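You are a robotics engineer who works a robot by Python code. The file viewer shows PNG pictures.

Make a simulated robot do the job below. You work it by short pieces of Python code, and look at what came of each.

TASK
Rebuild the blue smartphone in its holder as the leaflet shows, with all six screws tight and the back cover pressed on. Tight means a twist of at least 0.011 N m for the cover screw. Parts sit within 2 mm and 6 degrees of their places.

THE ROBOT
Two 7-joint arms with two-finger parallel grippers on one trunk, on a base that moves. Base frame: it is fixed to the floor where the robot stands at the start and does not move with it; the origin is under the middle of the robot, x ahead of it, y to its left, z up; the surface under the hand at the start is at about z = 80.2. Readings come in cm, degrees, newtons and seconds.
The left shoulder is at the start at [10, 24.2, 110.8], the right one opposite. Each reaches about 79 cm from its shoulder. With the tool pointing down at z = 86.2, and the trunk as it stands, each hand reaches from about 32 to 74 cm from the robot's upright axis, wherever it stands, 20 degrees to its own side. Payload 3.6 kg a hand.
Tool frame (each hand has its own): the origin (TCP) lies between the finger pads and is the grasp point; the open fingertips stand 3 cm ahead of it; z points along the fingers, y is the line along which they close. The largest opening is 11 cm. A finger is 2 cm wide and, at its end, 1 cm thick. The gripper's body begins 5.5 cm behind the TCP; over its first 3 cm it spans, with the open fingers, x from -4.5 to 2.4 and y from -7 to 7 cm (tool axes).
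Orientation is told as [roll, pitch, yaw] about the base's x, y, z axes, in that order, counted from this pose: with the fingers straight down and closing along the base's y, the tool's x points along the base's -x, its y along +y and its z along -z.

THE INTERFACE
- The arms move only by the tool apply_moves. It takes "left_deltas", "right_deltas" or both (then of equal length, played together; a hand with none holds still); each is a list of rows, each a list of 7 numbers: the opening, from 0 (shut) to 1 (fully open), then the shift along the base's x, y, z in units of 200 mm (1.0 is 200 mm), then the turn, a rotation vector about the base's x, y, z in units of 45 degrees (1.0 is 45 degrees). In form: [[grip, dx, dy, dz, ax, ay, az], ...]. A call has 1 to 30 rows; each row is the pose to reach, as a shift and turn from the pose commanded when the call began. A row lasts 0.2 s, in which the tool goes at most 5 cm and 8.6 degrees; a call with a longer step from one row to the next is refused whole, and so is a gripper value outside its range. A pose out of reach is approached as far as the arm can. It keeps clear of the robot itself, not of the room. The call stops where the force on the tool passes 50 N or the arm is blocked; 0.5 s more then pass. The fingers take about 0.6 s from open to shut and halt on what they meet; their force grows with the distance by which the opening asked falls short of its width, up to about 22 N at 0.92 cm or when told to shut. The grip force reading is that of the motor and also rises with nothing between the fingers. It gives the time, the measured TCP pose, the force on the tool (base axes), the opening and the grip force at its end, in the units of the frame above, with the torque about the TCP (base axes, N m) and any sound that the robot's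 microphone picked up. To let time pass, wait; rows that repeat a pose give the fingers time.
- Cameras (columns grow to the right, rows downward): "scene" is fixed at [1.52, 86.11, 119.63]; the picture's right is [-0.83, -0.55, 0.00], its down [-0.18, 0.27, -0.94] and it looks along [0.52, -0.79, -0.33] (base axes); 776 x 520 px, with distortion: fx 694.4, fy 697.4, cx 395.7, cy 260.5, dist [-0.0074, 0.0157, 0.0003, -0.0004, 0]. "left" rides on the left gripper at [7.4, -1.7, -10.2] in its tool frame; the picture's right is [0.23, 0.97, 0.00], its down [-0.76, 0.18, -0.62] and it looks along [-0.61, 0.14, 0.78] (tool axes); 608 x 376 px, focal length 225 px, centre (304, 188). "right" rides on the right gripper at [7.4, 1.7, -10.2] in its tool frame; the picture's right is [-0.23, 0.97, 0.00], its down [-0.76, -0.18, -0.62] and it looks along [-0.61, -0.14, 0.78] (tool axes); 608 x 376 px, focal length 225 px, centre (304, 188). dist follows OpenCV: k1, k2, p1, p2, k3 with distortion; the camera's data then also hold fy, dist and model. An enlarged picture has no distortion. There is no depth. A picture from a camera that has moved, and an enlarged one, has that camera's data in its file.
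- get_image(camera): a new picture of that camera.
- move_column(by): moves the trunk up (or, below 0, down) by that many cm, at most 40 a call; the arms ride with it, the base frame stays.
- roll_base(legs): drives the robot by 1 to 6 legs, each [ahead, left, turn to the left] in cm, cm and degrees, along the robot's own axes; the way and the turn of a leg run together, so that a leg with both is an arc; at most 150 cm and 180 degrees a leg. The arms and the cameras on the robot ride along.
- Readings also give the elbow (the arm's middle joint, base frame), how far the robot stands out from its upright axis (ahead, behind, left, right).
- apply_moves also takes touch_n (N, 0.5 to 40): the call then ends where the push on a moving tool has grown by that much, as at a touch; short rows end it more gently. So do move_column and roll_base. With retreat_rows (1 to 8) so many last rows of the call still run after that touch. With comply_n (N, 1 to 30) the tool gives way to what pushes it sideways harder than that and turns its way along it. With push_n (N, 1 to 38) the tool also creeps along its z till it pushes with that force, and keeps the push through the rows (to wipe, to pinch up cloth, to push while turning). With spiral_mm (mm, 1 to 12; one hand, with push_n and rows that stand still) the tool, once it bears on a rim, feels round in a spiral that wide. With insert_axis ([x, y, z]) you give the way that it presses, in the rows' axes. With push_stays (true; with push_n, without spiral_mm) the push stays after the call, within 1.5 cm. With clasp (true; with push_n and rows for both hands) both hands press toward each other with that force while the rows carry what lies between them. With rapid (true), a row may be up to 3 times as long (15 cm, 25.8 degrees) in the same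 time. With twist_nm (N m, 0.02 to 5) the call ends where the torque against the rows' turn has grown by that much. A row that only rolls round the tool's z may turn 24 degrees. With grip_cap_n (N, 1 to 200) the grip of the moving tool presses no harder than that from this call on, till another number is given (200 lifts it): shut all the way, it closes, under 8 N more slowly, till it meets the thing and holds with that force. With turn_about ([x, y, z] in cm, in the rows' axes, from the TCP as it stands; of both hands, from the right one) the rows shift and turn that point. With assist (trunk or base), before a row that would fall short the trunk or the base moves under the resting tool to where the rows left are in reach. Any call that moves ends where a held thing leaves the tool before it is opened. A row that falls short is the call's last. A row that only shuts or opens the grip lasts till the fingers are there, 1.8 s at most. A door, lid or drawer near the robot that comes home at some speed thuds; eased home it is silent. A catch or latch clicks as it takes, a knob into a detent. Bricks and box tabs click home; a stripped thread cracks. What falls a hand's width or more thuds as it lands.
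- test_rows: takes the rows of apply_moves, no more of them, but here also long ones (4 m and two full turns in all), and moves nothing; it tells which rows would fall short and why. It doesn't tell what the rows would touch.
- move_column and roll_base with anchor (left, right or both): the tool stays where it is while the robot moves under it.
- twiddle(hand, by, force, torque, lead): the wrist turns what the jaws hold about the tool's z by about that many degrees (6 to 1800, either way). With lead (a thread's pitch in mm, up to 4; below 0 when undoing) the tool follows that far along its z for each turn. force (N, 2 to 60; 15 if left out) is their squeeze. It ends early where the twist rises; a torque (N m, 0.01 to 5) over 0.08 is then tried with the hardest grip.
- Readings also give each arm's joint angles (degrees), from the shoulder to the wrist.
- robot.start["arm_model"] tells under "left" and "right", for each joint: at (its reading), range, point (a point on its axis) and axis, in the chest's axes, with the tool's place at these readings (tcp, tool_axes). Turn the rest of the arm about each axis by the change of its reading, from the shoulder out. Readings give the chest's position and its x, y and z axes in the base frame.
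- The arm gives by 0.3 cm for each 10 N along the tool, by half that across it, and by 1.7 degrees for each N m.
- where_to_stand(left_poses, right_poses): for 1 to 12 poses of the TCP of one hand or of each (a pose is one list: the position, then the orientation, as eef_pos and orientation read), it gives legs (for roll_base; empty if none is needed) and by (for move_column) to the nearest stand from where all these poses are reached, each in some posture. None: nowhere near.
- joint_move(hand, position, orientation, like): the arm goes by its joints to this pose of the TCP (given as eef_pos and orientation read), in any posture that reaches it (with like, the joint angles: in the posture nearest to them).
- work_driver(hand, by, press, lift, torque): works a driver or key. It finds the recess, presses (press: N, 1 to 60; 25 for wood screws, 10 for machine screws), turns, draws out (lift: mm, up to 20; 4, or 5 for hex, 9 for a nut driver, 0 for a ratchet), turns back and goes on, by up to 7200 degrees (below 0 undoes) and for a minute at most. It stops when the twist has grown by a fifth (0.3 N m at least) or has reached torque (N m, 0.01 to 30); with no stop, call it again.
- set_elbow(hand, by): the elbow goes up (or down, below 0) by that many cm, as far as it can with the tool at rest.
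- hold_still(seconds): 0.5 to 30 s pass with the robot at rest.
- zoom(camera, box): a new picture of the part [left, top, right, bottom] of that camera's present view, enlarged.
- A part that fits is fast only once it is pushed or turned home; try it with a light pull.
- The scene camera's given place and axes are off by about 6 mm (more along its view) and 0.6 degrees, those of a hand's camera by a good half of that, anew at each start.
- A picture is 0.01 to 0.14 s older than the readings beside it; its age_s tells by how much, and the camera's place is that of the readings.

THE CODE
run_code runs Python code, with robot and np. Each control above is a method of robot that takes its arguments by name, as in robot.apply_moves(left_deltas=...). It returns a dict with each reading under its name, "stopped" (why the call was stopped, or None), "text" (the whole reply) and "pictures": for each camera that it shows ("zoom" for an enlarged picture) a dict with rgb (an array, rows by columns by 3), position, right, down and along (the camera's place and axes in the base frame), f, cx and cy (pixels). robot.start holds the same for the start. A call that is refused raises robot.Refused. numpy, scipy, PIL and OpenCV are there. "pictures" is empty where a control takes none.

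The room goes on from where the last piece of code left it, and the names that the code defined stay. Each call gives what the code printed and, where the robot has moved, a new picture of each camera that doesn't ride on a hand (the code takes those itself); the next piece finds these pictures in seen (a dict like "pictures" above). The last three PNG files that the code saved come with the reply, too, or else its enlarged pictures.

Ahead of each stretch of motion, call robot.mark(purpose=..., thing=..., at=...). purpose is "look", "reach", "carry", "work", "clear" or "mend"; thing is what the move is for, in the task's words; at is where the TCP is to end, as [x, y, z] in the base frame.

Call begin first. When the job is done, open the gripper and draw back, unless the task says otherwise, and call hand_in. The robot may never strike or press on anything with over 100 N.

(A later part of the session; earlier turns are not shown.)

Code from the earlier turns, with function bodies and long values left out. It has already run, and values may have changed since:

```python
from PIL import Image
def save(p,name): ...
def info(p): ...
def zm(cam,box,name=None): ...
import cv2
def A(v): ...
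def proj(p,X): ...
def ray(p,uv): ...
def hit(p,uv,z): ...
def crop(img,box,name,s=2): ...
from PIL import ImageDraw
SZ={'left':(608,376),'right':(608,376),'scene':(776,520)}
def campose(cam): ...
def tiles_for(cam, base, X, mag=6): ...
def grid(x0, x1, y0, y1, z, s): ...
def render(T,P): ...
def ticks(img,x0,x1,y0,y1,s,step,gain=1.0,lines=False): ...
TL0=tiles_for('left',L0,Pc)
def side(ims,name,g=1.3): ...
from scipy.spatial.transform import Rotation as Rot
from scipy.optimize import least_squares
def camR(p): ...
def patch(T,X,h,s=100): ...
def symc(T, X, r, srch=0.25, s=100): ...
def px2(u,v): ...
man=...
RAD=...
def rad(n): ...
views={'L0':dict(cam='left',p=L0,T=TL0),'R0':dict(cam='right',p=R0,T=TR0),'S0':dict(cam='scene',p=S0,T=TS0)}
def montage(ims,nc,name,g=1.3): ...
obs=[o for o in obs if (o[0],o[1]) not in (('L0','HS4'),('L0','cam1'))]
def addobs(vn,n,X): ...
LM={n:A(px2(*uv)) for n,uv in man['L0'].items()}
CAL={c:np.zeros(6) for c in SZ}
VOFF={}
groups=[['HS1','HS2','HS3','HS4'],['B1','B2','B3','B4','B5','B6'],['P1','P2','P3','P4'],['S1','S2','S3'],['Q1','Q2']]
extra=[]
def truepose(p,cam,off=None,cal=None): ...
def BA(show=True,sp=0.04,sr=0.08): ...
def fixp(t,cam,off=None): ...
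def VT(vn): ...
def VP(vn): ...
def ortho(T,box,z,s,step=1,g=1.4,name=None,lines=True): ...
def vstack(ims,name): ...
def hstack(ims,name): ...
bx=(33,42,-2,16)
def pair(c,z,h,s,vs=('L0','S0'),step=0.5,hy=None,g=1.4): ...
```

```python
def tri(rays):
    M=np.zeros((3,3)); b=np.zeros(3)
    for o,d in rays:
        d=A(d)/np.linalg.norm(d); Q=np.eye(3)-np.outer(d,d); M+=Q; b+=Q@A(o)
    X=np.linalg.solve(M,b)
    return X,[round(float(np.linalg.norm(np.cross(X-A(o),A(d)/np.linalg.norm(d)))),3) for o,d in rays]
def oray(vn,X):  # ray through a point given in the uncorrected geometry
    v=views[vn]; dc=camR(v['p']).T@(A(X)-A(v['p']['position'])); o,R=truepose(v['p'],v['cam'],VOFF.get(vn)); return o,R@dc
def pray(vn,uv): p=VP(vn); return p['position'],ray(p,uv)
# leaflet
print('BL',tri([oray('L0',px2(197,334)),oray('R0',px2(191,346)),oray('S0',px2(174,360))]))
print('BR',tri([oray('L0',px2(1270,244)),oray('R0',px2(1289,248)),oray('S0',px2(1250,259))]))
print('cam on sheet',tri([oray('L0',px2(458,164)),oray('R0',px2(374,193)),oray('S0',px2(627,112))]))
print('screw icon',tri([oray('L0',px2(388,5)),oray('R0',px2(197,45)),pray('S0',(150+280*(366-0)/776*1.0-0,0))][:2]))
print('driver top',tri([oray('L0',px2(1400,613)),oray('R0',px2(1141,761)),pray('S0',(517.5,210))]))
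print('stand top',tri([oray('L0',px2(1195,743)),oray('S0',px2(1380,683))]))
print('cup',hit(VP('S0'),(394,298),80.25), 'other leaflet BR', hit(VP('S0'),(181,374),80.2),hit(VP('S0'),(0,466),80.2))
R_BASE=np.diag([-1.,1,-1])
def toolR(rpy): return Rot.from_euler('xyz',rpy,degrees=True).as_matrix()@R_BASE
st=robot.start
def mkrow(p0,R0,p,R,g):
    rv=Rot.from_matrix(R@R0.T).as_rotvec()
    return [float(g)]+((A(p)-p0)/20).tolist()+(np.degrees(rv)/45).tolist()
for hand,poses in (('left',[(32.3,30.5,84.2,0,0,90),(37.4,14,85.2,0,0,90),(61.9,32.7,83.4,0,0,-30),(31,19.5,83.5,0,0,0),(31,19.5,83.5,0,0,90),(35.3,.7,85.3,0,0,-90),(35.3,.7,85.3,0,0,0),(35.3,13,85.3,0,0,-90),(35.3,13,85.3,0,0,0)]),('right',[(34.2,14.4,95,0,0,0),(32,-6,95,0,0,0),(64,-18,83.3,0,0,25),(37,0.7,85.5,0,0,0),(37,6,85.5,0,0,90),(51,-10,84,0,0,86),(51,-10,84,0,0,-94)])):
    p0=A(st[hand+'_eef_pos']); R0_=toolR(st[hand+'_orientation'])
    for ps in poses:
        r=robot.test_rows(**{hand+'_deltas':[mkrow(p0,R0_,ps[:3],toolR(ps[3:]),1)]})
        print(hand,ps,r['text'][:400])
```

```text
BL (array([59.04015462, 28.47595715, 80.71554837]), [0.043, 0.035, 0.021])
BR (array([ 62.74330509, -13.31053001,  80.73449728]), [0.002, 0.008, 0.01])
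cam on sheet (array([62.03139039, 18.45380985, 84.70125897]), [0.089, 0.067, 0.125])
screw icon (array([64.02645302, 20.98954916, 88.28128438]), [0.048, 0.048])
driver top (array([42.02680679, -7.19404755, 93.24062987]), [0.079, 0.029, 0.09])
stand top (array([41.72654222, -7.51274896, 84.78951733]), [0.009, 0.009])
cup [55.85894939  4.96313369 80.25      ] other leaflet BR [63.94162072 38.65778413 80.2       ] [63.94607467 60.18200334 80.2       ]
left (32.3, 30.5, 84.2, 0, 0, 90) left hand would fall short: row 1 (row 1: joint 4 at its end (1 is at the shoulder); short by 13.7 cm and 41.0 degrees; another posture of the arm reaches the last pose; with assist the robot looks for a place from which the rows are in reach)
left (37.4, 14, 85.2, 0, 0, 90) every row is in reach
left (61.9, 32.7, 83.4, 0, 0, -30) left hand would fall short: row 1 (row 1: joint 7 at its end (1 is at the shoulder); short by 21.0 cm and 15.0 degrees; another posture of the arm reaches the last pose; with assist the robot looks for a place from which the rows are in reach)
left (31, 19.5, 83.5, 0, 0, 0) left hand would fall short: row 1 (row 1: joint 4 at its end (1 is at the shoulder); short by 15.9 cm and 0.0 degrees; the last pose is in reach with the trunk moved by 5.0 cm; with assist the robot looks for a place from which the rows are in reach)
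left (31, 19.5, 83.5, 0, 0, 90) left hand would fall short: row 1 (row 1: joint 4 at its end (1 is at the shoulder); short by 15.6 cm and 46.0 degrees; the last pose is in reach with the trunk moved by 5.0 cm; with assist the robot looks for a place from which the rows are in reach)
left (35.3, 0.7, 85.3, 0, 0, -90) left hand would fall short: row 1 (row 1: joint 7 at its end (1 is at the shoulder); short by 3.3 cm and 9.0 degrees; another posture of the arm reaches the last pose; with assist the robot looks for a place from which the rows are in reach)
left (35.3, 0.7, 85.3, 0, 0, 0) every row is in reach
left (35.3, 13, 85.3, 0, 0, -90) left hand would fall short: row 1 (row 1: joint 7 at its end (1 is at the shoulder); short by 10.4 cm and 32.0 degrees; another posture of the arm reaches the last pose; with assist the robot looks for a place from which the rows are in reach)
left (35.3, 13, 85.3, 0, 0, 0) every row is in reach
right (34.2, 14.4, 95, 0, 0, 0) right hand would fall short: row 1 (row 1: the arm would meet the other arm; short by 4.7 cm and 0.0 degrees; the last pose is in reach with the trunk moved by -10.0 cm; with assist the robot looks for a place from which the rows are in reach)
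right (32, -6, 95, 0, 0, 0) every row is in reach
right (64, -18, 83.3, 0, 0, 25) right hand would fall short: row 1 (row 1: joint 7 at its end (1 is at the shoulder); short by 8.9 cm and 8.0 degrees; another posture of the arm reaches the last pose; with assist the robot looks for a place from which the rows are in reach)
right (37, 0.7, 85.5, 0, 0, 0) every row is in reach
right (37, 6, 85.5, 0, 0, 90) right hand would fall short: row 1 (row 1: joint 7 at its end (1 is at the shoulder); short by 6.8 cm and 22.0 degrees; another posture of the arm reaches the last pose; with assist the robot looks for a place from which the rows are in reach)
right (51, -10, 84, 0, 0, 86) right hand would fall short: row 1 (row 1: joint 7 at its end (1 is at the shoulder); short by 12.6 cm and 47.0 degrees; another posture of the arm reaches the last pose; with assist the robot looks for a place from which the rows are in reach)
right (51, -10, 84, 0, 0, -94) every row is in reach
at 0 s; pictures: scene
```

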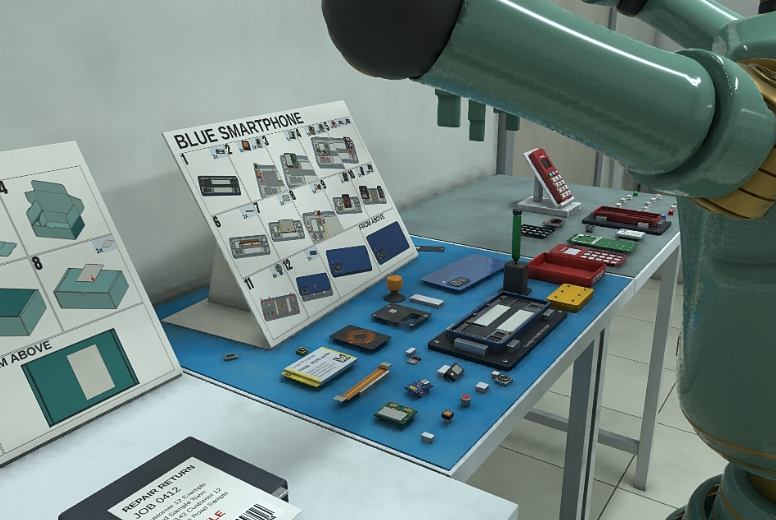

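```python
lp=[[32.3,30.5,84.2,0,0,90],[37.4,14,85.2,0,0,90],[61.9,32.7,83.4,0,0,-30],[31,19.5,83.5,0,0,0],[31,19.5,83.5,0,0,90],[35.3,.7,85.3,0,0,90],[35.3,.7,85.3,0,0,0],[35.3,13,85.3,0,0,0],[55.4,26.7,83.5,0,0,0],[32.3,26.5,84.2,0,0,0]]
rp=[[34.2,14.4,95,0,0,0],[32,-6,93,0,0,0],[64,-18,83.3,0,0,25],[37,0.7,85.5,0,0,0],[51,-10,84,0,0,-94]]
print(robot.where_to_stand(left_poses=lp,right_poses=rp)['text'])
print(robot.where_to_stand(left_poses=lp)['text'])
AM=robot.start['arm_model']
def fk(hand,q,chest_p,chest_ax):
    m=AM[hand]; Rr=np.eye(3); t=np.zeros(3); pts=[]
    for i in range(7):
        a=A(m['axis'][i]); a/=np.linalg.norm(a); p=A(m['point'][i]); pts.append(Rr@p+t)
        Ri=Rot.from_rotvec(a*np.radians(q[i]-m['at'][i])).as_matrix()
        t=Rr@(p-Ri@p)+t; Rr=Rr@Ri
    C=A(chest_ax).T
    return A(chest_p)+C@(Rr@A(m['tcp'])+t), C@Rr@A(m['tool_axes']).T, A(chest_p)+A(pts)@C.T
for h in ('left','right'):
    print(fk(h,AM[h]['at'],st['chest position'],st['chest axes']))
# distance shoulder to wrist by elbow angle
for q4 in (2,20,60,100,125,144):
    q=list(AM['left']['at']); q[3]=q4; _,_,pts=fk('left',q,st['chest position'],st['chest axes']); print(q4,np.linalg.norm(pts[5]-pts[1]))
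```

```text
legs: [[-7.5, 7.5, 0.0]]
by: -20.0
legs: [[7.5, 0.0, 0.0]]
by: 10.0
(array([ 34.454415,  22.520815, 113.513045]), array([[-9.9993342e-01, -1.6103200e-03, -5.0969000e-04],
       [-1.6222900e-03,  9.9999989e-01, -8.9748000e-04],
       [ 5.0985000e-04, -8.5941000e-04, -9.9993334e-01]]), array([[ 10.005639,  17.380002, 110.776596],
       [ 10.005639,  24.180002, 110.775916],
       [ 14.714769,  31.860356, 113.327518],
       [ 27.37076 ,  48.161392, 121.053506],
       [ 31.108907,  40.651944, 125.860463],
       [ 34.468802,  22.542667, 132.509469],
       [ 34.460512,  22.532131, 127.01253 ]]))
(array([ 46.99544 ,  -8.179553, 106.866405]), array([[-9.9995576e-01, -2.1728000e-04, -4.1222000e-04],
       [-2.2230000e-04,  9.9999999e-01, -1.9748000e-04],
       [ 4.1224000e-04, -1.5279000e-04, -9.9995575e-01]]), array([[ 10.003405, -17.359999, 110.770323],
       [ 10.003405, -24.159999, 110.771003],
       [ 17.300232, -28.129416, 115.079991],
       [ 35.654069, -34.798011, 125.287919],
       [ 40.964224, -26.797785, 126.388579],
       [ 47.00008 ,  -8.167701, 125.865064],
       [ 47.001537,  -8.168237, 120.36589 ]]))
2 60.098826639896515
20 60.10763349428011
60 54.892636631460704
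100 43.07311006213227
125 32.94430087999549
144 24.192056191322855
at 0 s; pictures: scene
```

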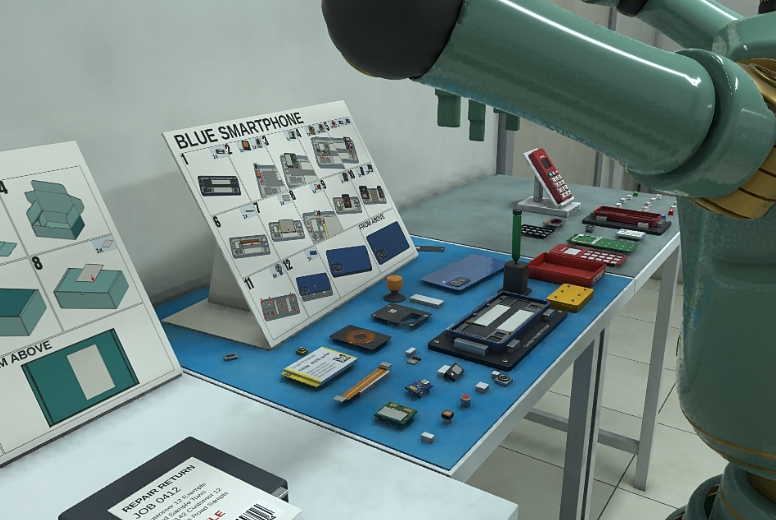

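```python
def ik(hand,p,R,q0,cp,ca,fix=None,lim=True):
    rg=A(AM[hand]['range'])
    def r(q):
        a,b,pts=fk(hand,q,cp,ca)
        e=[a-p,Rot.from_matrix(b@R.T).as_rotvec()*30,(q-q0)*1e-3]
        if fix is not None: e.append([pts[3][2]-fix])
        return np.concatenate(e)
    s=least_squares(r,np.clip(q0,rg[:,0]+.1,rg[:,1]-.1),bounds=(rg[:,0],rg[:,1]) if lim else (-np.inf,np.inf))
    return s.x,np.linalg.norm(s.fun[:6])
cp=A(st['chest position'])+[-5,0,0]; ca=st['chest axes']
for hand,ps in (('left',(61.9,32.7,83.4,0,0,-30)),('left',(55.4,26.7,83.4,0,0,0)),('left',(37.4,14,85.2,0,0,-90)),('left',(37.4,14,85.2,0,0,90)),('left',(37.4,0.7,85.2,0,0,-90)),('left',(37.4,0.7,85.2,0,0,90)),('right',(64,-18,83.3,0,0,25))):
    print(hand,ps); q=A(AM[hand]['at'])
    for ez in (125,120,115,110,105,100,95):
        q,e=ik(hand,A(ps[:3]),toolR(ps[3:]),q,cp,ca,ez,lim=False); print('  ',ez,np.round(q),round(e,2),np.round(fk(hand,q,cp,ca)[2][3]))
```

```text
left (61.9, 32.7, 83.4, 0, 0, -30)
   125 [ 128.    8. -184.   67.  -14.   52. -232.] 4.46 [ 34.  29. 121.]
   120 [ 123.    8. -183.   57.  -16.   59. -234.] 2.31 [ 35.  29. 118.]
   115 [ 116.    8. -182.   44.  -19.   69. -237.] 0.26 [ 36.  29. 115.]
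   110 [ 104.   26. -119.   42.  -93.   86. -223.] 0.0 [ 34.  36. 110.]
   105 [  90.   28.  -77.   42. -135.  104. -230.] 0.0 [ 33.  36. 105.]
   100 [  77.   19.  -30.   42. -187.  124. -249.] 0.0 [ 33.  33. 100.]
   95 [  69.    7.    5.   52. -231.  136. -270.] 1.43 [32. 28. 96.]
left (55.4, 26.7, 83.4, 0, 0, 0)
   125 [ 133.    2. -181.   80.  -12.   45. -194.] 1.43 [ 34.  26. 124.]
   120 [ 126.   20. -156.   75.  -56.   56. -173.] 0.0 [ 33.  34. 120.]
   115 [ 116.   32. -130.   75.  -89.   73. -166.] 0.0 [ 32.  39. 115.]
   110 [ 103.   38. -106.   75. -112.   88. -169.] 0.0 [ 31.  41. 110.]
   105 [  89.   39.  -83.   75. -132.  104. -176.] 0.0 [ 31.  41. 105.]
   100 [  76.   35.  -60.   75. -155.  120. -188.] 0.0 [ 30.  40. 100.]
   95 [  65.   26.  -36.   75. -188.  140. -209.] 0.0 [29. 36. 95.]
left (37.4, 14, 85.2, 0, 0, -90)
   125 [ 136.   20. -142.  121.  -90.   50. -202.] 0.0 [ 31.  33. 125.]
   120 [ 126.   29. -130.  121. -104.   66. -205.] 0.0 [ 32.  38. 120.]
   115 [ 115.   36. -117.  121. -115.   81. -209.] 0.0 [ 32.  40. 115.]
   110 [ 103.   39. -103.  121. -125.   95. -216.] 0.0 [ 31.  42. 110.]
   105 [  90.   40.  -88.  121. -137.  109. -224.] 0.0 [ 30.  42. 105.]
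   100 [  77.   38.  -73.  121. -151.  125. -235.] 0.0 [ 29.  41. 100.]
   95 [  64.   34.  -59.  121. -172.  144. -253.] 0.0 [27. 40. 95.]
left (37.4, 14, 85.2, 0, 0, 90)
   125 [ 136.   20. -142.  121.  -90.   50.  -22.] 0.0 [ 31.  33. 125.]
   120 [ 126.   29. -130.  121. -104.   66.  -25.] 0.0 [ 32.  38. 120.]
   115 [ 115.   36. -117.  121. -115.   81.  -29.] 0.0 [ 32.  40. 115.]
   110 [ 103.   39. -103.  121. -125.   95.  -36.] 0.0 [ 31.  42. 110.]
   105 [  90.   40.  -88.  121. -137.  109.  -44.] 0.0 [ 30.  42. 105.]
   100 [  77.   38.  -73.  121. -151.  125.  -55.] 0.0 [ 29.  41. 100.]
   95 [  64.   34.  -59.  121. -172.  144.  -73.] 0.0 [27. 40. 95.]
left (37.4, 0.7, 85.2, 0, 0, -90)
   125 [ 134.   -3. -135.  107.  -74.   48. -199.] 0.0 [ 33.  20. 125.]
   120 [ 123.    6. -123.  107.  -95.   65. -197.] 0.0 [ 35.  25. 120.]
   115 [ 113.   11. -113.  107. -109.   80. -200.] 0.0 [ 36.  28. 115.]
   110 [ 103.   14. -102.  107. -122.   94. -205.] 0.0 [ 36.  29. 110.]
   105 [  92.   15.  -91.  107. -136.  109. -213.] 0.0 [ 35.  30. 105.]
   100 [  82.   14.  -80.  107. -152.  125. -225.] 0.0 [ 34.  29. 100.]
   95 [  70.   11.  -68.  107. -176.  145. -244.] 0.0 [32. 28. 95.]
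left (37.4, 0.7, 85.2, 0, 0, 90)
   125 [ 134.   -3. -135.  107.  -74.   48.  -19.] 0.0 [ 33.  20. 125.]
   120 [ 123.    6. -123.  107.  -95.   65.  -17.] 0.0 [ 35.  25. 120.]
   115 [ 113.   11. -113.  107. -109.   80.  -20.] 0.0 [ 36.  28. 115.]
   110 [ 103.   14. -102.  107. -122.   94.  -25.] 0.0 [ 36.  29. 110.]
   105 [  92.   15.  -91.  107. -136.  109.  -33.] 0.0 [ 35.  30. 105.]
   100 [  82.   14.  -80.  107. -152.  125.  -45.] 0.0 [ 34.  29. 100.]
   95 [  70.   11.  -68.  107. -176.  145.  -64.] 0.0 [32. 28. 95.]
right (64, -18, 83.3, 0, 0, 25)
   125 [ 127.   -5. -178.   64.  -14.   54. -213.] 5.41 [ 34. -21. 121.]
   120 [ 122.   -6. -178.   54.  -16.   61. -215.] 3.36 [ 35. -21. 118.]
   115 [ 115.   -6. -179.   41.  -19.   70. -218.] 1.47 [ 36. -21. 114.]
   110 [ 107.   -6. -180.   25.  -23.   81. -222.] 0.06 [ 36. -21. 110.]
   105 [  94.   -7. -116.   -1.  -95.   99. -230.] 0.01 [ 35. -18. 105.]
   100 [  89.   -6. -181.  -12.  -34.  106. -233.] 0.77 [ 34. -21. 100.]
   95 [  81.   -6. -182.  -27.  -37.  113. -236.] 2.55 [ 33. -21.  96.]
at 0 s; pictures: none, as the robot has not moved
```

```python
for hand,ps in (('left',(61.9,32.7,83.4,0,0,-30)),('left',(55.4,26.7,83.4,0,0,0)),('left',(32.3,30.5,84.2,0,0,90)),('left',(37.4,14,85.2,0,0,90)),('left',(37.4,0.7,85.2,0,0,-90)),('right',(64,-18,83.3,0,0,25)),('right',(37,6,93,0,0,0))):
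    print(hand,ps); q=A(AM[hand]['at']); q[4:]=[-20,-90,-20]
    for ez in (120,115,110,105,100):
        q,e=ik(hand,A(ps[:3]),toolR(ps[3:]),q,cp,ca,ez,lim=False); print('  ',ez,np.round(q),round(e,2),np.round(fk(hand,q,cp,ca)[2][3]))
```

```text
left (61.9, 32.7, 83.4, 0, 0, -30)
   120 [ 123.    8. -183.   57.  196. -419.  -23.] 2.31 [ 35.  29. 118.]
   115 [ 116.    8. -182.   44.  199.  -69.  -20.] 0.26 [ 36.  29. 115.]
   110 [ 104.   26. -119.   42.  138.  -86.    7.] 0.0 [ 34.  36. 110.]
   105 [  90.   28.  -77.   42.  110. -104.   16.] 0.0 [ 33.  36. 105.]
   100 [  77.   19.  -30.   42.   79. -124.   17.] 0.0 [ 33.  33. 100.]
left (55.4, 26.7, 83.4, 0, 0, 0)
   120 [ 125.  -14.  154.   75. -124.  -56.  -13.] 0.0 [ 34.  18. 120.]
   115 [115. -27. 128.  75. -91. -73. -19.] 0.0 [ 34.  12. 115.]
   110 [103. -32. 106.  75. -68. -88. -17.] 0.0 [ 33.  10. 110.]
   105 [  90.  -33.   85.   75.  -48. -104.  -10.] 0.0 [ 32.  10. 105.]
   100 [  78.  -30.   63.   75.  -25. -120.    2.] 0.0 [ 31.  11. 100.]
left (32.3, 30.5, 84.2, 0, 0, 90)
   120 [ 144.   59. -157.  134. -113. -296.  -43.] 0.0 [ 20.  50. 120.]
   115 [ 131.   69. -139.  134. -121. -281.  -50.] 0.0 [ 18.  53. 115.]
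   110 [ 103.   74. -108.  134. -130. -267.  -57.] 0.0 [ 16.  53. 110.]
   105 [  66.   74.  -67.  134. -139. -253.  -66.] 0.0 [ 15.  53. 105.]
   100 [  42.   68.  -38.  134. -151. -238.  -77.] 0.0 [ 14.  52. 100.]
left (37.4, 14, 85.2, 0, 0, 90)
   120 [ 126.   29. -130.  121. -104. -294.  -25.] 0.0 [ 32.  38. 120.]
   115 [ 115.   36. -117.  121. -115. -279.  -29.] 0.0 [ 32.  40. 115.]
   110 [ 103.   39. -103.  121. -125. -265.  -36.] 0.0 [ 31.  42. 110.]
   105 [  90.   40.  -88.  121. -137. -251.  -44.] 0.0 [ 30.  42. 105.]
   100 [  77.   38.  -73.  121. -151. -235.  -55.] 0.0 [ 29.  41. 100.]
left (37.4, 0.7, 85.2, 0, 0, -90)
   120 [137. -64. -24. 276.  89. -69. -77.] 0.0 [ 14.  -4. 120.]
   115 [122. -72. -50. 276. 105. -81. -75.] 0.0 [ 11.  -6. 115.]
   110 [ 103.   14. -102.  107.  115.  -94. -329.] 0.0 [ 36.  29. 110.]
   105 [  92.   15.  -91.  107.  114. -109. -323.] 0.0 [ 35.  30. 105.]
   100 [  82.   14.  -80.  107.  115. -125. -318.] 0.0 [ 34.  29. 100.]
right (64, -18, 83.3, 0, 0, 25)
   120 [ 122.   -6. -178.   54. -164.  -61.   -3.] 3.36 [ 35. -21. 118.]
   115 [ 115.   -6. -179.   41. -161.  -70.    0.] 1.48 [ 36. -21. 114.]
   110 [ 107.   -6. -179.   25. -157.  -81.    4.] 0.07 [ 36. -21. 110.]
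   105 [  94.   -7. -116.   -1. -215.  -99.   11.] 0.01 [ 35. -18. 105.]
   100 [  89.   -6. -181.  -12. -147. -106.   14.] 0.77 [ 34. -21. 100.]
right (37, 6, 93, 0, 0, 0)
   120 [ 122.    1. -107.   97.  -98.   86. -114.] 0.0 [ 35. -22. 120.]
   115 [ 111.    3.  -96.   97. -113.  100. -117.] 0.0 [ 36. -23. 115.]
   110 [ 101.    3.  -86.   97. -130.  115. -124.] 0.0 [ 36. -23. 110.]
   105 [  91.    1.  -76.   97. -149.  133. -136.] 0.0 [ 36. -22. 105.]
   100 [  80.   -2.  -65.   97. -181.  159. -160.] 0.0 [ 34. -20. 100.]
at 0 s; pictures: none, as the robot has not moved
```

```python
CMD={h:dict(p=A(st[h+'_eef_pos']),e=np.zeros(3),g=1.0) for h in ('left','right')}
last=st
def brief(r,hands=('left',)):
    s='t %.1f stop=%s'%(r['time_s'],r['stopped'])
    for h in hands:
        s+=' | %s p%s o%s F%s gap %s gf %s'%(h,r[h+'_eef_pos'],r[h+'_orientation'],r[h+'_force'],r[h+'_finger_gap'],r[h+'_grip_force'])
    ex=[l for l in r['text'].split('\n') if not any(l.startswith(k) for k in ('time_s','left_','right_','trunk travel','robot x','stands out','chest '))]
    print(s,' '.join(ex)[:500])
def plan(h,wps,v=3.2,w=7.5,blend=2.5,ease=True,nmin=1):
    # wps: (x,y,z,roll,pitch,yaw,gap_cm); returns absolute states per row
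    c=CMD[h]; K=[np.concatenate([c['p'],c['e'],[c['g']*11]])]+[A(x) for x in wps]
    def L(a,b): return max(np.linalg.norm(a[:3]-b[:3])/v,np.linalg.norm(a[3:6]-b[3:6])/w,1e-4)
    D=[K[0]]
    for i in range(1,len(K)):
        if i<len(K)-1:
            l0=max(np.linalg.norm(K[i][:3]-K[i-1][:3]),1e-3); l1=max(np.linalg.norm(K[i+1][:3]-K[i][:3]),1e-3)
            a=K[i]+(K[i-1]-K[i])*min(blend/l0,.45); b=K[i]+(K[i+1]-K[i])*min(blend/l1,.45)
            for t in np.linspace(0,1,12): D.append((1-t)**2*a+2*t*(1-t)*K[i]+t*t*b)
        else: D.append(K[i])
    D=A(D); s=np.concatenate([[0],np.cumsum([L(D[i],D[i+1]) for i in range(len(D)-1)])]); S=s[-1]
    n=max(nmin,int(np.ceil(S+(2.5 if ease and S>0.6 else 0))))
    vel=np.minimum(1,np.minimum((np.arange(n)+1)/2.5,(n-np.arange(n))/3.5)) if ease else np.ones(n)
    while S/vel.sum()*vel.max()>1.08:
        n+=1; vel=np.minimum(1,np.minimum((np.arange(n)+1)/2.5,(n-np.arange(n))/3.5)) if ease else np.ones(n)
    u=np.cumsum(vel)/vel.sum()*S
    return np.stack([np.interp(u,s,D[:,k]) for k in range(7)],1)
def torows(h,Q):
    c=CMD[h]; R0_=toolR(c['e']); rows=[]; prev=np.zeros(3)
    for q in Q:
        rv=Rot.from_matrix(toolR(q[3:6])@R0_.T).as_rotvec(); a=np.linalg.norm(rv)
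        if a>1e-6:
            alt=rv*(1-2*np.pi/a)
            if np.linalg.norm(alt-prev)<np.linalg.norm(rv-prev): rv=alt
        prev=rv
        rows.append([float(np.clip(q[6]/11,0,1))]+((q[:3]-c['p'])/20).tolist()+(np.degrees(rv)/45).tolist())
    return rows
def run(Qs,quiet=False,**kw):
    global last
    n=max(len(Q) for Q in Qs.values())
    Qs={h:np.concatenate([Q,np.repeat(Q[-1:],n-len(Q),0)]) for h,Q in Qs.items()}
    k=int(np.ceil(n/30)); edges=np.linspace(0,n,k+1).astype(int)
    for a,b in zip(edges[:-1],edges[1:]):
        r=robot.apply_moves(**{h+'_deltas':torows(h,Q[a:b]) for h,Q in Qs.items()},**kw); last=r
        for h,Q in Qs.items():
            CMD[h].update(p=Q[b-1,:3].copy(),e=Q[b-1,3:6].copy(),g=float(np.clip(Q[b-1,6]/11,0,1)))
            if r['stopped'] or 'push_n' in kw or 'comply_n' in kw: CMD[h]['p']=A(r[h+'_eef_pos'])
        if not quiet or r['stopped']: brief(r,tuple(Qs))
        if r['stopped']: break
    return r
def test(h,Q):
    idx=np.unique(np.linspace(0,len(Q)-1,min(len(Q),30)).astype(int))
    t=robot.test_rows(**{h+'_deltas':torows(h,Q[idx])})['text']; return t
def go(h,wps,check=True,v=3.2,w=7.5,blend=2.5,ease=True,nmin=1,**kw):
    Q=plan(h,wps,v,w,blend,ease,nmin)
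    if check:
        t=test(h,Q)
        if 'every row is in reach' not in t: print('NOT RUN:',t); raise RuntimeError('reach')
    return run({h:Q},**kw)
def here(h,dx=0,dy=0,dz=0,gap=None,dyaw=0):
    c=CMD[h]; return np.concatenate([c['p']+[dx,dy,dz],c['e']+[0,0,dyaw],[c['g']*11 if gap is None else gap]])
robot.mark(purpose='reach',thing='parts of the blue smartphone near the table edge',at=[29.5,22.6,113.4])
last=robot.roll_base(legs=[[-5,0,0]]); print(last['text'])
for h in CMD: CMD[h]['p']=A(last[h+'_eef_pos'])
```

```text
time_s: 1.6
left_eef_pos: [29.4, 22.39, 113.48]
left_orientation: [-0.1, 0.2, 0.0]
left_force: [-1.4, 0.0, 0.0]
left_ft_torque: [0.03, 0.03, -0.01]
left_finger_gap: 11.0
left_grip_force: 0.0
left_joint angles: [131.3, 55.1, -74.6, 125.4, -107.6, 141.8, -155.8]
left_elbow: [22.23, 48.11, 121.26]
right_eef_pos: [41.89, -8.28, 106.96]
right_orientation: [0.1, 0.0, -0.1]
right_force: [0.1, 0.4, 0.1]
right_ft_torque: [0.01, -0.02, -0.03]
right_finger_gap: 11.0
right_grip_force: 0.0
right_joint angles: [133.4, 25.1, -100.5, 100.1, -96.6, 107.4, -142.2]
right_elbow: [30.7, -34.81, 125.21]
trunk travel left (down, up): [-22.5, 53.8]
robot x, y, heading: [-5.05, 0.1, -0.0]
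stands out: [52.8, 30.2, 54.9, 41.2]
chest position: [2.95, -0.01, 111.16]
chest axes: [[0.9748, -0.0017, -0.2231], [0.0018, 1.0, -0.0001], [0.2231, -0.0003, 0.9748]]
at 2 s; pictures: scene
```

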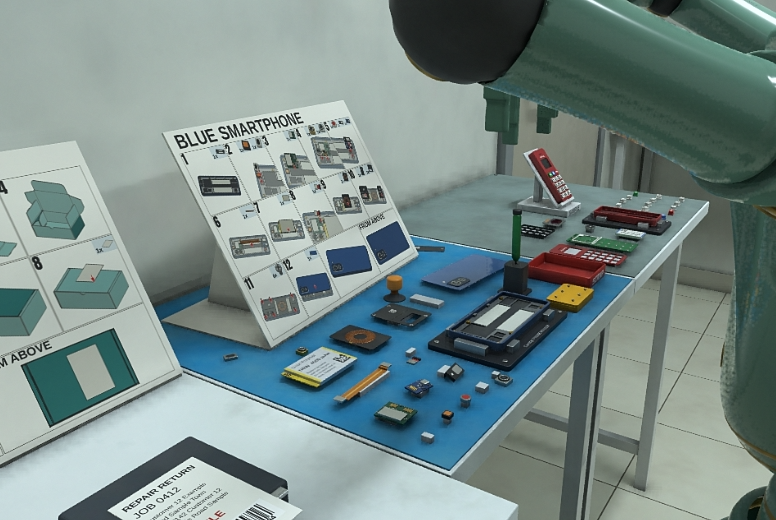

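```python
import time
RAD['HS']=.3
TPL={n:patch(VT('L0'),LM[n],rad(n)*1.25,100) for n in LM}
ACTIVE=set(LM)
def ncc(a,b):
    a=cv2.GaussianBlur(a.astype(np.float32),(0,0),2); b=cv2.GaussianBlur(b.astype(np.float32),(0,0),2)
    a=a-a.mean((0,1)); b=b-b.mean((0,1)); return float((a*b).sum()/np.sqrt((a*a).sum()*(b*b).sum()+1e-6))
def tiles_pts(cam,base,X,mag=6,mar=0.6):
    # greedy cover of small regions around points X
    w,h=SZ[cam]; tw,th=int(np.ceil(w/mag)),int(np.ceil(h/mag)); T=[]; boxes=[]
    for x in X:
        d=(A(x)-A(base['position']))@A(base['along'])
        if d<3: continue
        uv=proj(base,A(x)+A([[mar,mar,0],[mar,-mar,0],[-mar,mar,0],[-mar,-mar,0]])); lo=uv.min(0); hi=uv.max(0); c=(lo+hi)/2
        if not(3<c[0]<w-3 and 3<c[1]<h-3): continue
        if any(b[0]<=lo[0] and b[1]<=lo[1] and b[2]>=hi[0] and b[3]>=hi[1] for b in boxes): continue
        x0=int(np.clip(c[0]-tw/2,0,w-tw)); y0=int(np.clip(c[1]-th/2,0,h-th)); boxes.append([x0,y0,x0+tw,y0+th]); T.append(zm(cam,boxes[-1]))
    return T
def solve_view(vn,D,sp=0.1,sr=0.12):
    v=views[vn]; X=A([LM[n] for n in D]); d=A([D[n] for n in D])
    def res(x,det=False):
        o,R=truepose(v['p'],v['cam'],x); w=(X-o)@R; e=np.cross(w,d); sig=0.008+np.linalg.norm(w,axis=1)[:,None]*0.0003
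        if det: return np.linalg.norm(e,axis=1)
        e2=e/sig; nn=np.linalg.norm(e2,axis=1)[:,None]
        return np.concatenate([(e2/np.sqrt(np.sqrt(1+(nn/2)**2))).ravel(),x[:3]/sp,x[3:]/np.radians(sr)])
    s=least_squares(res,VOFF.get(vn,np.zeros(6)),x_scale=[.1,.1,.1,.002,.002,.002]); VOFF[vn]=s.x
    return dict(zip(D,res(s.x,True)))
def seen_dir(vn,X):
    v=views[vn]; o,R=truepose(v['p'],v['cam'],VOFF.get(vn)); d=R.T@(A(X)-o); return d/np.linalg.norm(d)
def snap(cam,vn,regions=(),maxd=45,srch=0.3,ba=False,show=True,sr=0.12):
    global obs
    p=campose(cam); views[vn]=dict(cam=cam,p=p,T=[],st=last,cmd={h:(CMD[h]['p'].copy(),CMD[h]['e'].copy()) for h in CMD}); VOFF[vn]=np.zeros(6)
    if cam=='scene': del VOFF[vn]
    b=VP(vn); T=[]
    for bx,z in regions: T+=tiles_for(cam,b,grid(*bx,z,3))
    views[vn]['T']=T
    if cam=='scene': return
    def covered(X):
        for t in VT(vn):
            uv=proj(t,X+A([[.6,.6,0],[.6,-.6,0],[-.6,.6,0],[-.6,-.6,0]]))
            if (uv>0).all() and (uv[:,0]<608).all() and (uv[:,1]<376).all(): return True
        return False
    names=[n for n in sorted(ACTIVE) if np.linalg.norm(LM[n]-b['position'])<maxd and (LM[n]-b['position'])@b['along']>3 and (np.abs(proj(b,LM[n])-[304,188])<[298,182]).all() and not hidden(cam,proj(b,LM[n]))]
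    T+=tiles_pts(cam,b,[LM[n] for n in names if not covered(LM[n])])
    for it,sr_ in enumerate((srch,0.07)):
        D={}; TT=VT(vn)
        for n in names:
            r=rad(n)
            if it==0:
                big=patch(TT,LM[n],r*1.25+sr_,100); m=cv2.matchTemplate(cv2.GaussianBlur(big,(0,0),1.5),cv2.GaussianBlur(TPL[n],(0,0),1.5),cv2.TM_CCOEFF_NORMED)
                _,q,_,(j,i)=cv2.minMaxLoc(m)
                if q<0.7: continue
                X=LM[n]+[-(i-(m.shape[0]-1)/2)/100,-(j-(m.shape[1]-1)/2)/100,0]
            else:
                X,q=symc(TT,LM[n],r,sr_)
                if q<0.45 or ncc(patch(TT,X,r*1.25,100),TPL[n])<0.6: continue
            D[n]=seen_dir(vn,X)
        if len(D)==0: print(vn,'no landmarks'); return
        E=solve_view(vn,D,sr=sr)
    obs=[o for o in obs if o[0]!=vn]+[(vn,n,D[n]) for n in D if E[n]<0.07]
    if show: print(vn,len(T),'tiles',{n:round(e*10,2) for n,e in E.items()},np.round(VOFF[vn][:3],3),np.round(np.degrees(VOFF[vn][3:]),2))
    if ba: BA(sp=0.1,sr=0.12)
def hidden(cam,uv):
    u,v=uv
    if cam=='right': u=608-u
    return v>203+(u-100)*0.17 and u>40
t0=time.time()
snap('left','L1',[((28,46,-13,36),81)],maxd=70); snap('right','R1',[((33,46,-13,18),82),((58,69,-22,-12),80.3)],maxd=60)
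print(time.time()-t0)
for v,h in (('L0','left'),('L1','left'),('R0','right'),('R1','right')):
    s_=st if v[1]=='0' else last
    print(v,np.round(toolR(s_[h+'_orientation']).T@(A(views[v]['p']['position'])-A(s_[h+'_eef_pos'])),3))
t0=time.time(); BA(sp=0.1,sr=0.12); print(time.time()-t0)
```

```text
L1 14 tiles {'B1': np.float64(0.14), 'B2': np.float64(0.11), 'B3': np.float64(0.06), 'B5': np.float64(0.08), 'B6': np.float64(0.11), 'P1': np.float64(0.07), 'P2': np.float64(0.05), 'P3': np.float64(0.07), 'P4': np.float64(0.04), 'S1': np.float64(0.05), 'S2': np.float64(0.01), 'S3': np.float64(0.07), 'cam2': np.float64(0.08), 'coil': np.float64(0.05), 'ear': np.float64(0.16), 'flash': np.float64(0.09), 'lens1': np.float64(0.1), 'lens2': np.float64(0.12), 'motor': np.float64(0.14), 'sens': np.float64(0.02), 'spk': np.float64(0.02)} [-0.036 -0.008 -0.056] [0.13 0.11 0.04]
R1 11 tiles {'B1': np.float64(0.22), 'B2': np.float64(0.13), 'B3': np.float64(0.11), 'P1': np.float64(0.05), 'P2': np.float64(0.08), 'P3': np.float64(0.08), 'P4': np.float64(0.07), 'Q1': np.float64(0.08), 'Q2': np.float64(0.14), 'S2': np.float64(0.1), 'S3': np.float64(0.09), 'cam2': np.float64(0.06), 'coil': np.float64(0.09), 'ear': np.float64(0.31), 'flash': np.float64(0.03), 'lens1': np.float64(0.01), 'lens2': np.float64(0.03)} [0.037 0.101 0.073] [-0.1  -0.11  0.07]
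21.749711990356445
L0 [  7.469  -1.855 -10.161]
L1 [  7.325  -1.638 -10.102]
R0 [  7.44    1.888 -10.227]
R1 [ 7.433  1.734 -9.847]
left [ 0.006 -0.188 -0.586] [-0.06  0.06 -0.2 ]
right [ 0.162 -0.075  0.487] [-0.39  0.13  0.06]
scene [-0.633 -0.442  0.249] [0.03 0.32 0.03]
L0 29 rms mm 0.23 worst HS4 1.15 (array([-0.035, -0.005,  0.06 ]), array([-0.08, -0.08,  0.01]))
R0 13 rms mm 0.09 worst ear 0.31 (array([-0.002, -0.048, -0.088]), array([ 0.07, -0.03, -0.03]))
S0 25 rms mm 0.08 worst HS4 0.30 
L1 21 rms mm 0.05 worst motor 0.10 (array([-0.046, -0.013, -0.004]), array([0.07, 0.06, 0.03]))
R1 17 rms mm 0.04 worst ear 0.12 (array([0.047, 0.064, 0.018]), array([-0.06, -0.06,  0.04]))
2.7458877563476562
at 2 s; pictures: 134_zoom.png, 135_zoom.png, 136_zoom.png
```

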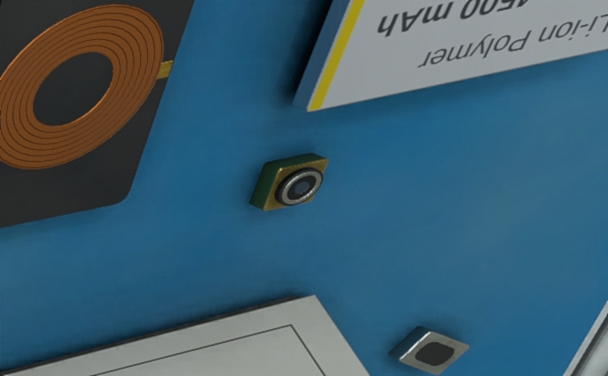

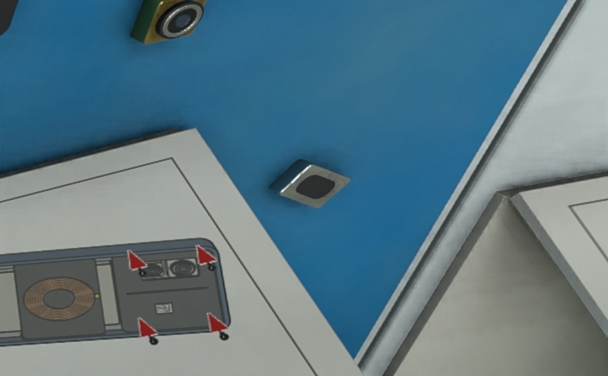

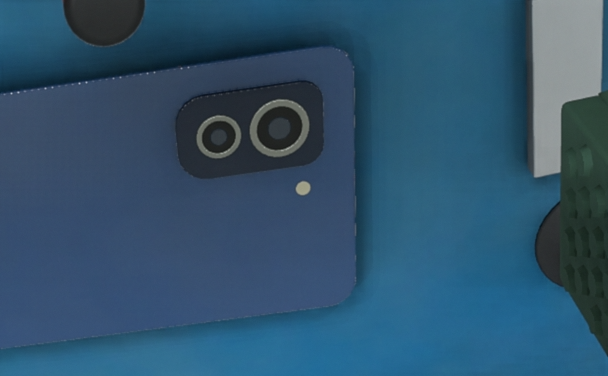

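```python
MOUNT={}
for h,vs,sg in (('left',('L0','L1'),-1),('right',('R0','R1'),1)):
    Ms=[toolR(views[v].get('st',st)[h+'_orientation']).T@camR(views[v]['p']) for v in vs]
    Rm=Rot.from_matrix(Ms).mean().as_matrix(); print(np.round(Rm,4),np.round(Rot.from_matrix(Rm).as_euler('ZYZ',degrees=True),2))
    t=A([7.4,1.72*sg,-10.18]); c=CAL[h]
    MOUNT[h]=[t+Rm@c[:3],Rm@Rot.from_rotvec(c[3:]).as_matrix()]
def toolcam(h,z):
    # picture z with its camera expressed in the tool frame
    t,R=MOUNT[h]; q=dict(z); q.update(position=t,right=R[:,0],down=R[:,1],along=R[:,2]); return q
def zoom_tool(h,X,mag=6):
    b=toolcam(h,dict(f=224.7,cx=304,cy=188)); u,v=proj(b,X); tw,th=int(np.ceil(608/mag)),int(np.ceil(376/mag))
    x0=int(np.clip(u-tw/2,0,608-tw)); y0=int(np.clip(v-th/2,0,376-th)); return zm(h,[x0,y0,x0+tw,y0+th])
def draw(z,lines,g=1.5,up=1,col=(255,0,0)):
    im=Image.fromarray((255*(np.asarray(z['rgb'])/255.)**(1/g)).astype(np.uint8)); im=im.resize((int(im.width*up),int(im.height*up)),Image.BICUBIC); d=ImageDraw.Draw(im)
    for l in lines: d.line([tuple((q+.5)*up-.5) for q in proj(z,A(l))],fill=col)
    return im
def fingers(gap,zt=3.0):
    L=[]
    for s in (1,-1):
        y=s*gap/2
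        L+=[[(1,y,0),(1,y,zt),(-1,y,zt),(-1,y,0)],[(1,y,zt),(1,y+s,zt),(1,y+s,zt-1)]]
    return L
FZ={}
rows=[]
for h in ('left','right'):
    ims=[]
    for s in (-1,1):
        z=zoom_tool(h,(0.3,s*5.6,2.2)); FZ[h,s]=z; ims.append(np.asarray(draw(toolcam(h,z),fingers(11),up=1.3)))
    rows.append(np.concatenate(ims,1))
vstack(rows,'a.png')
print(info(z))
```

```text
[[ 2.273e-01 -7.605e-01 -6.083e-01]
 [ 9.738e-01  1.777e-01  1.418e-01]
 [ 3.000e-04 -6.246e-01  7.810e-01]] [166.88  38.65 -90.02]
[[-0.2278 -0.7617 -0.6066]
 [ 0.9737 -0.1773 -0.143 ]
 [ 0.0014 -0.6232  0.7821]] [-166.73   38.55  -90.13]
{'position': [34.46, -6.55, 116.81], 'right': [0.23, 0.973, 0.001], 'down': [0.762, -0.181, 0.622], 'along': [0.606, -0.142, -0.783], 'f': 1339.1, 'cx': -232.5, 'cy': 500.9, 'age_s': 0.081}
at 2 s; pictures: a.png
```

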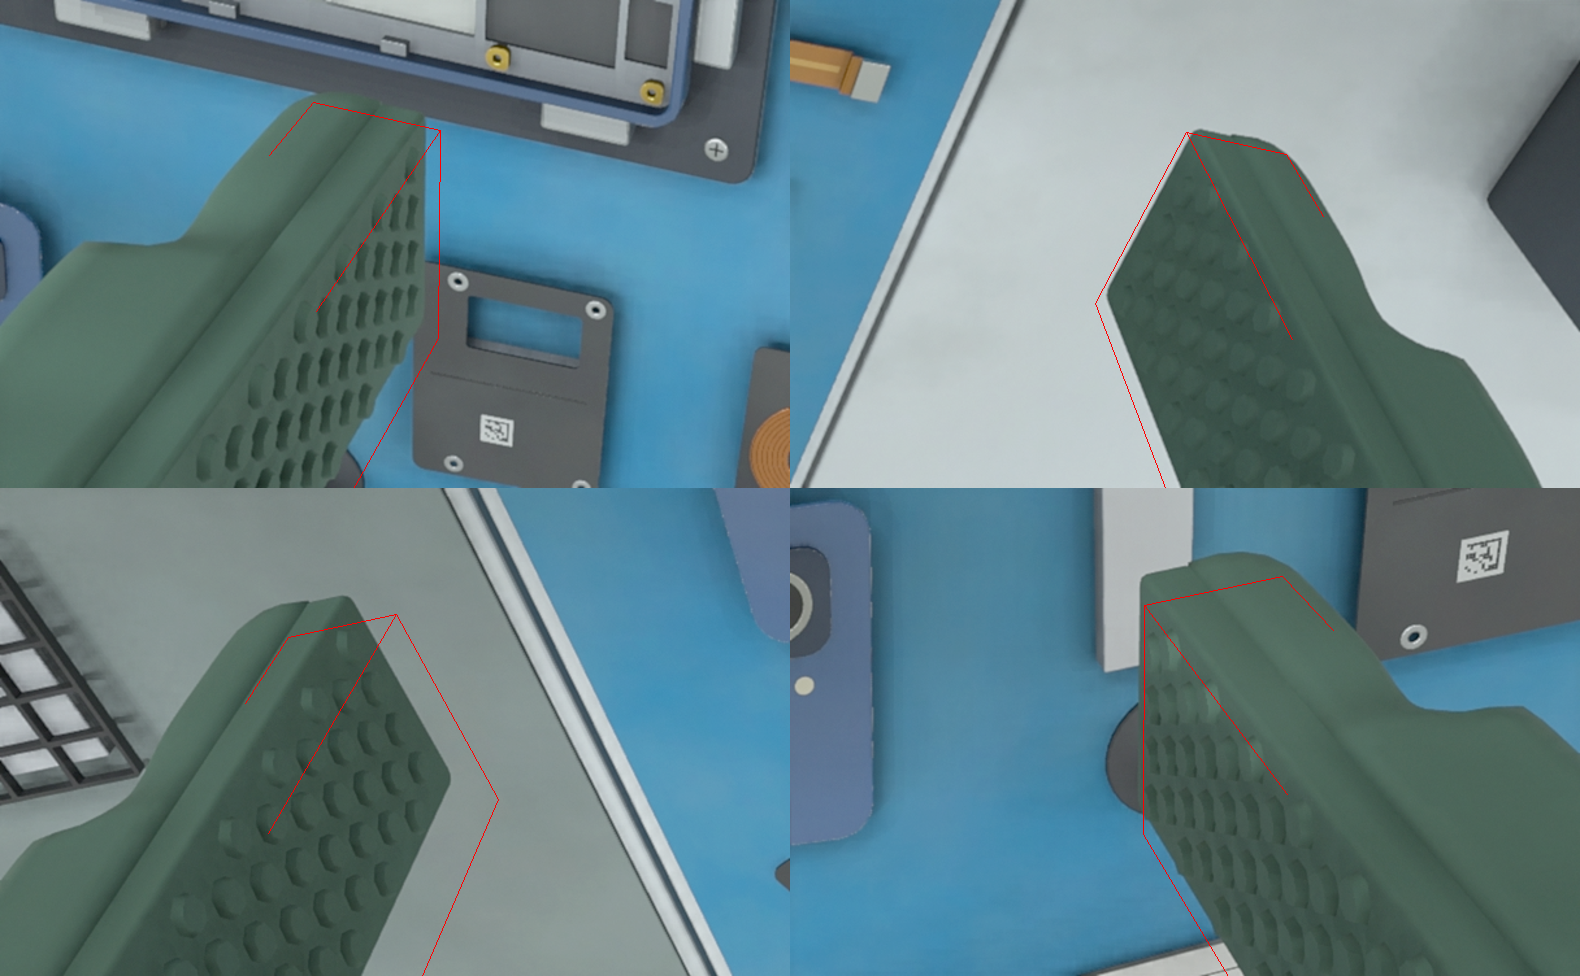

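```python
robot.mark(purpose='reach',thing='orange-topped sensor (step 2)',at=[32.33,30.05,84.2])
go('left',[(32.33,30.05,92,0,0,90,2.2),(32.33,30.05,86.0,0,0,90,2.2)])
snap('left','L2',[((28,44,24,38),81)],maxd=30)
save(views['L2']['p'],'a.png')
def vtcp(vn,h=None):
    h=h or views[vn]['cam']; o,R=truepose(views[vn]['p'],h,VOFF.get(vn)); t,Rm=MOUNT[h]; Rt=R@Rm.T
    return o-Rt@t,Rt
def rpy(R): return Rot.from_matrix(R@R_BASE).as_euler('xyz',degrees=True)
p,R=vtcp('L2'); print(p,rpy(R))
def zoom_w(cam,X,mag=6,vn=None):
    b=VP(vn) if vn else VP('S0'); w,h=SZ[cam]; u,v=proj(b,A(X)); tw,th=int(np.ceil(w/mag)),int(np.ceil(h/mag))
    x0=int(np.clip(u-tw/2,0,w-tw)); y0=int(np.clip(v-th/2,0,h-th)); return fixp(zm(cam,[x0,y0,x0+tw,y0+th]),cam,VOFF.get(vn))
def tw_(L,p,R): return [p+A(l)@R.T for l in L]
zs=zoom_w('scene',p+[0,0,-3]); draw(zs,tw_(fingers(last['left_finger_gap']),p,R),up=2,name=None) if False else None
draw(zs,tw_(fingers(last['left_finger_gap']),p,R),up=2).save('b.png')
zt=zoom_tool('left',(0,0,3)); draw(toolcam('left',zt),fingers(last['left_finger_gap']),up=2).save('c.png')
```

```text
t 5.7 stop=None | left p[32.31, 30.19, 85.98] o[0.0, 0.1, 89.9] F[0.3, -0.4, 0.3] gap 2.23 gf 0.0 left joints allow a turn about the tool's z of: [110.0, -260.0]
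L2 12 tiles {'motor': np.float64(0.1), 'sens': np.float64(0.11)} [-0.296  0.093  0.185] [0.08 0.12 0.02]
[32.09672478 30.12606145 86.01041641] [ 0.19587009  0.16430832 89.9371951 ]
at 6 s; pictures: scene, a.png, b.png, c.png
```

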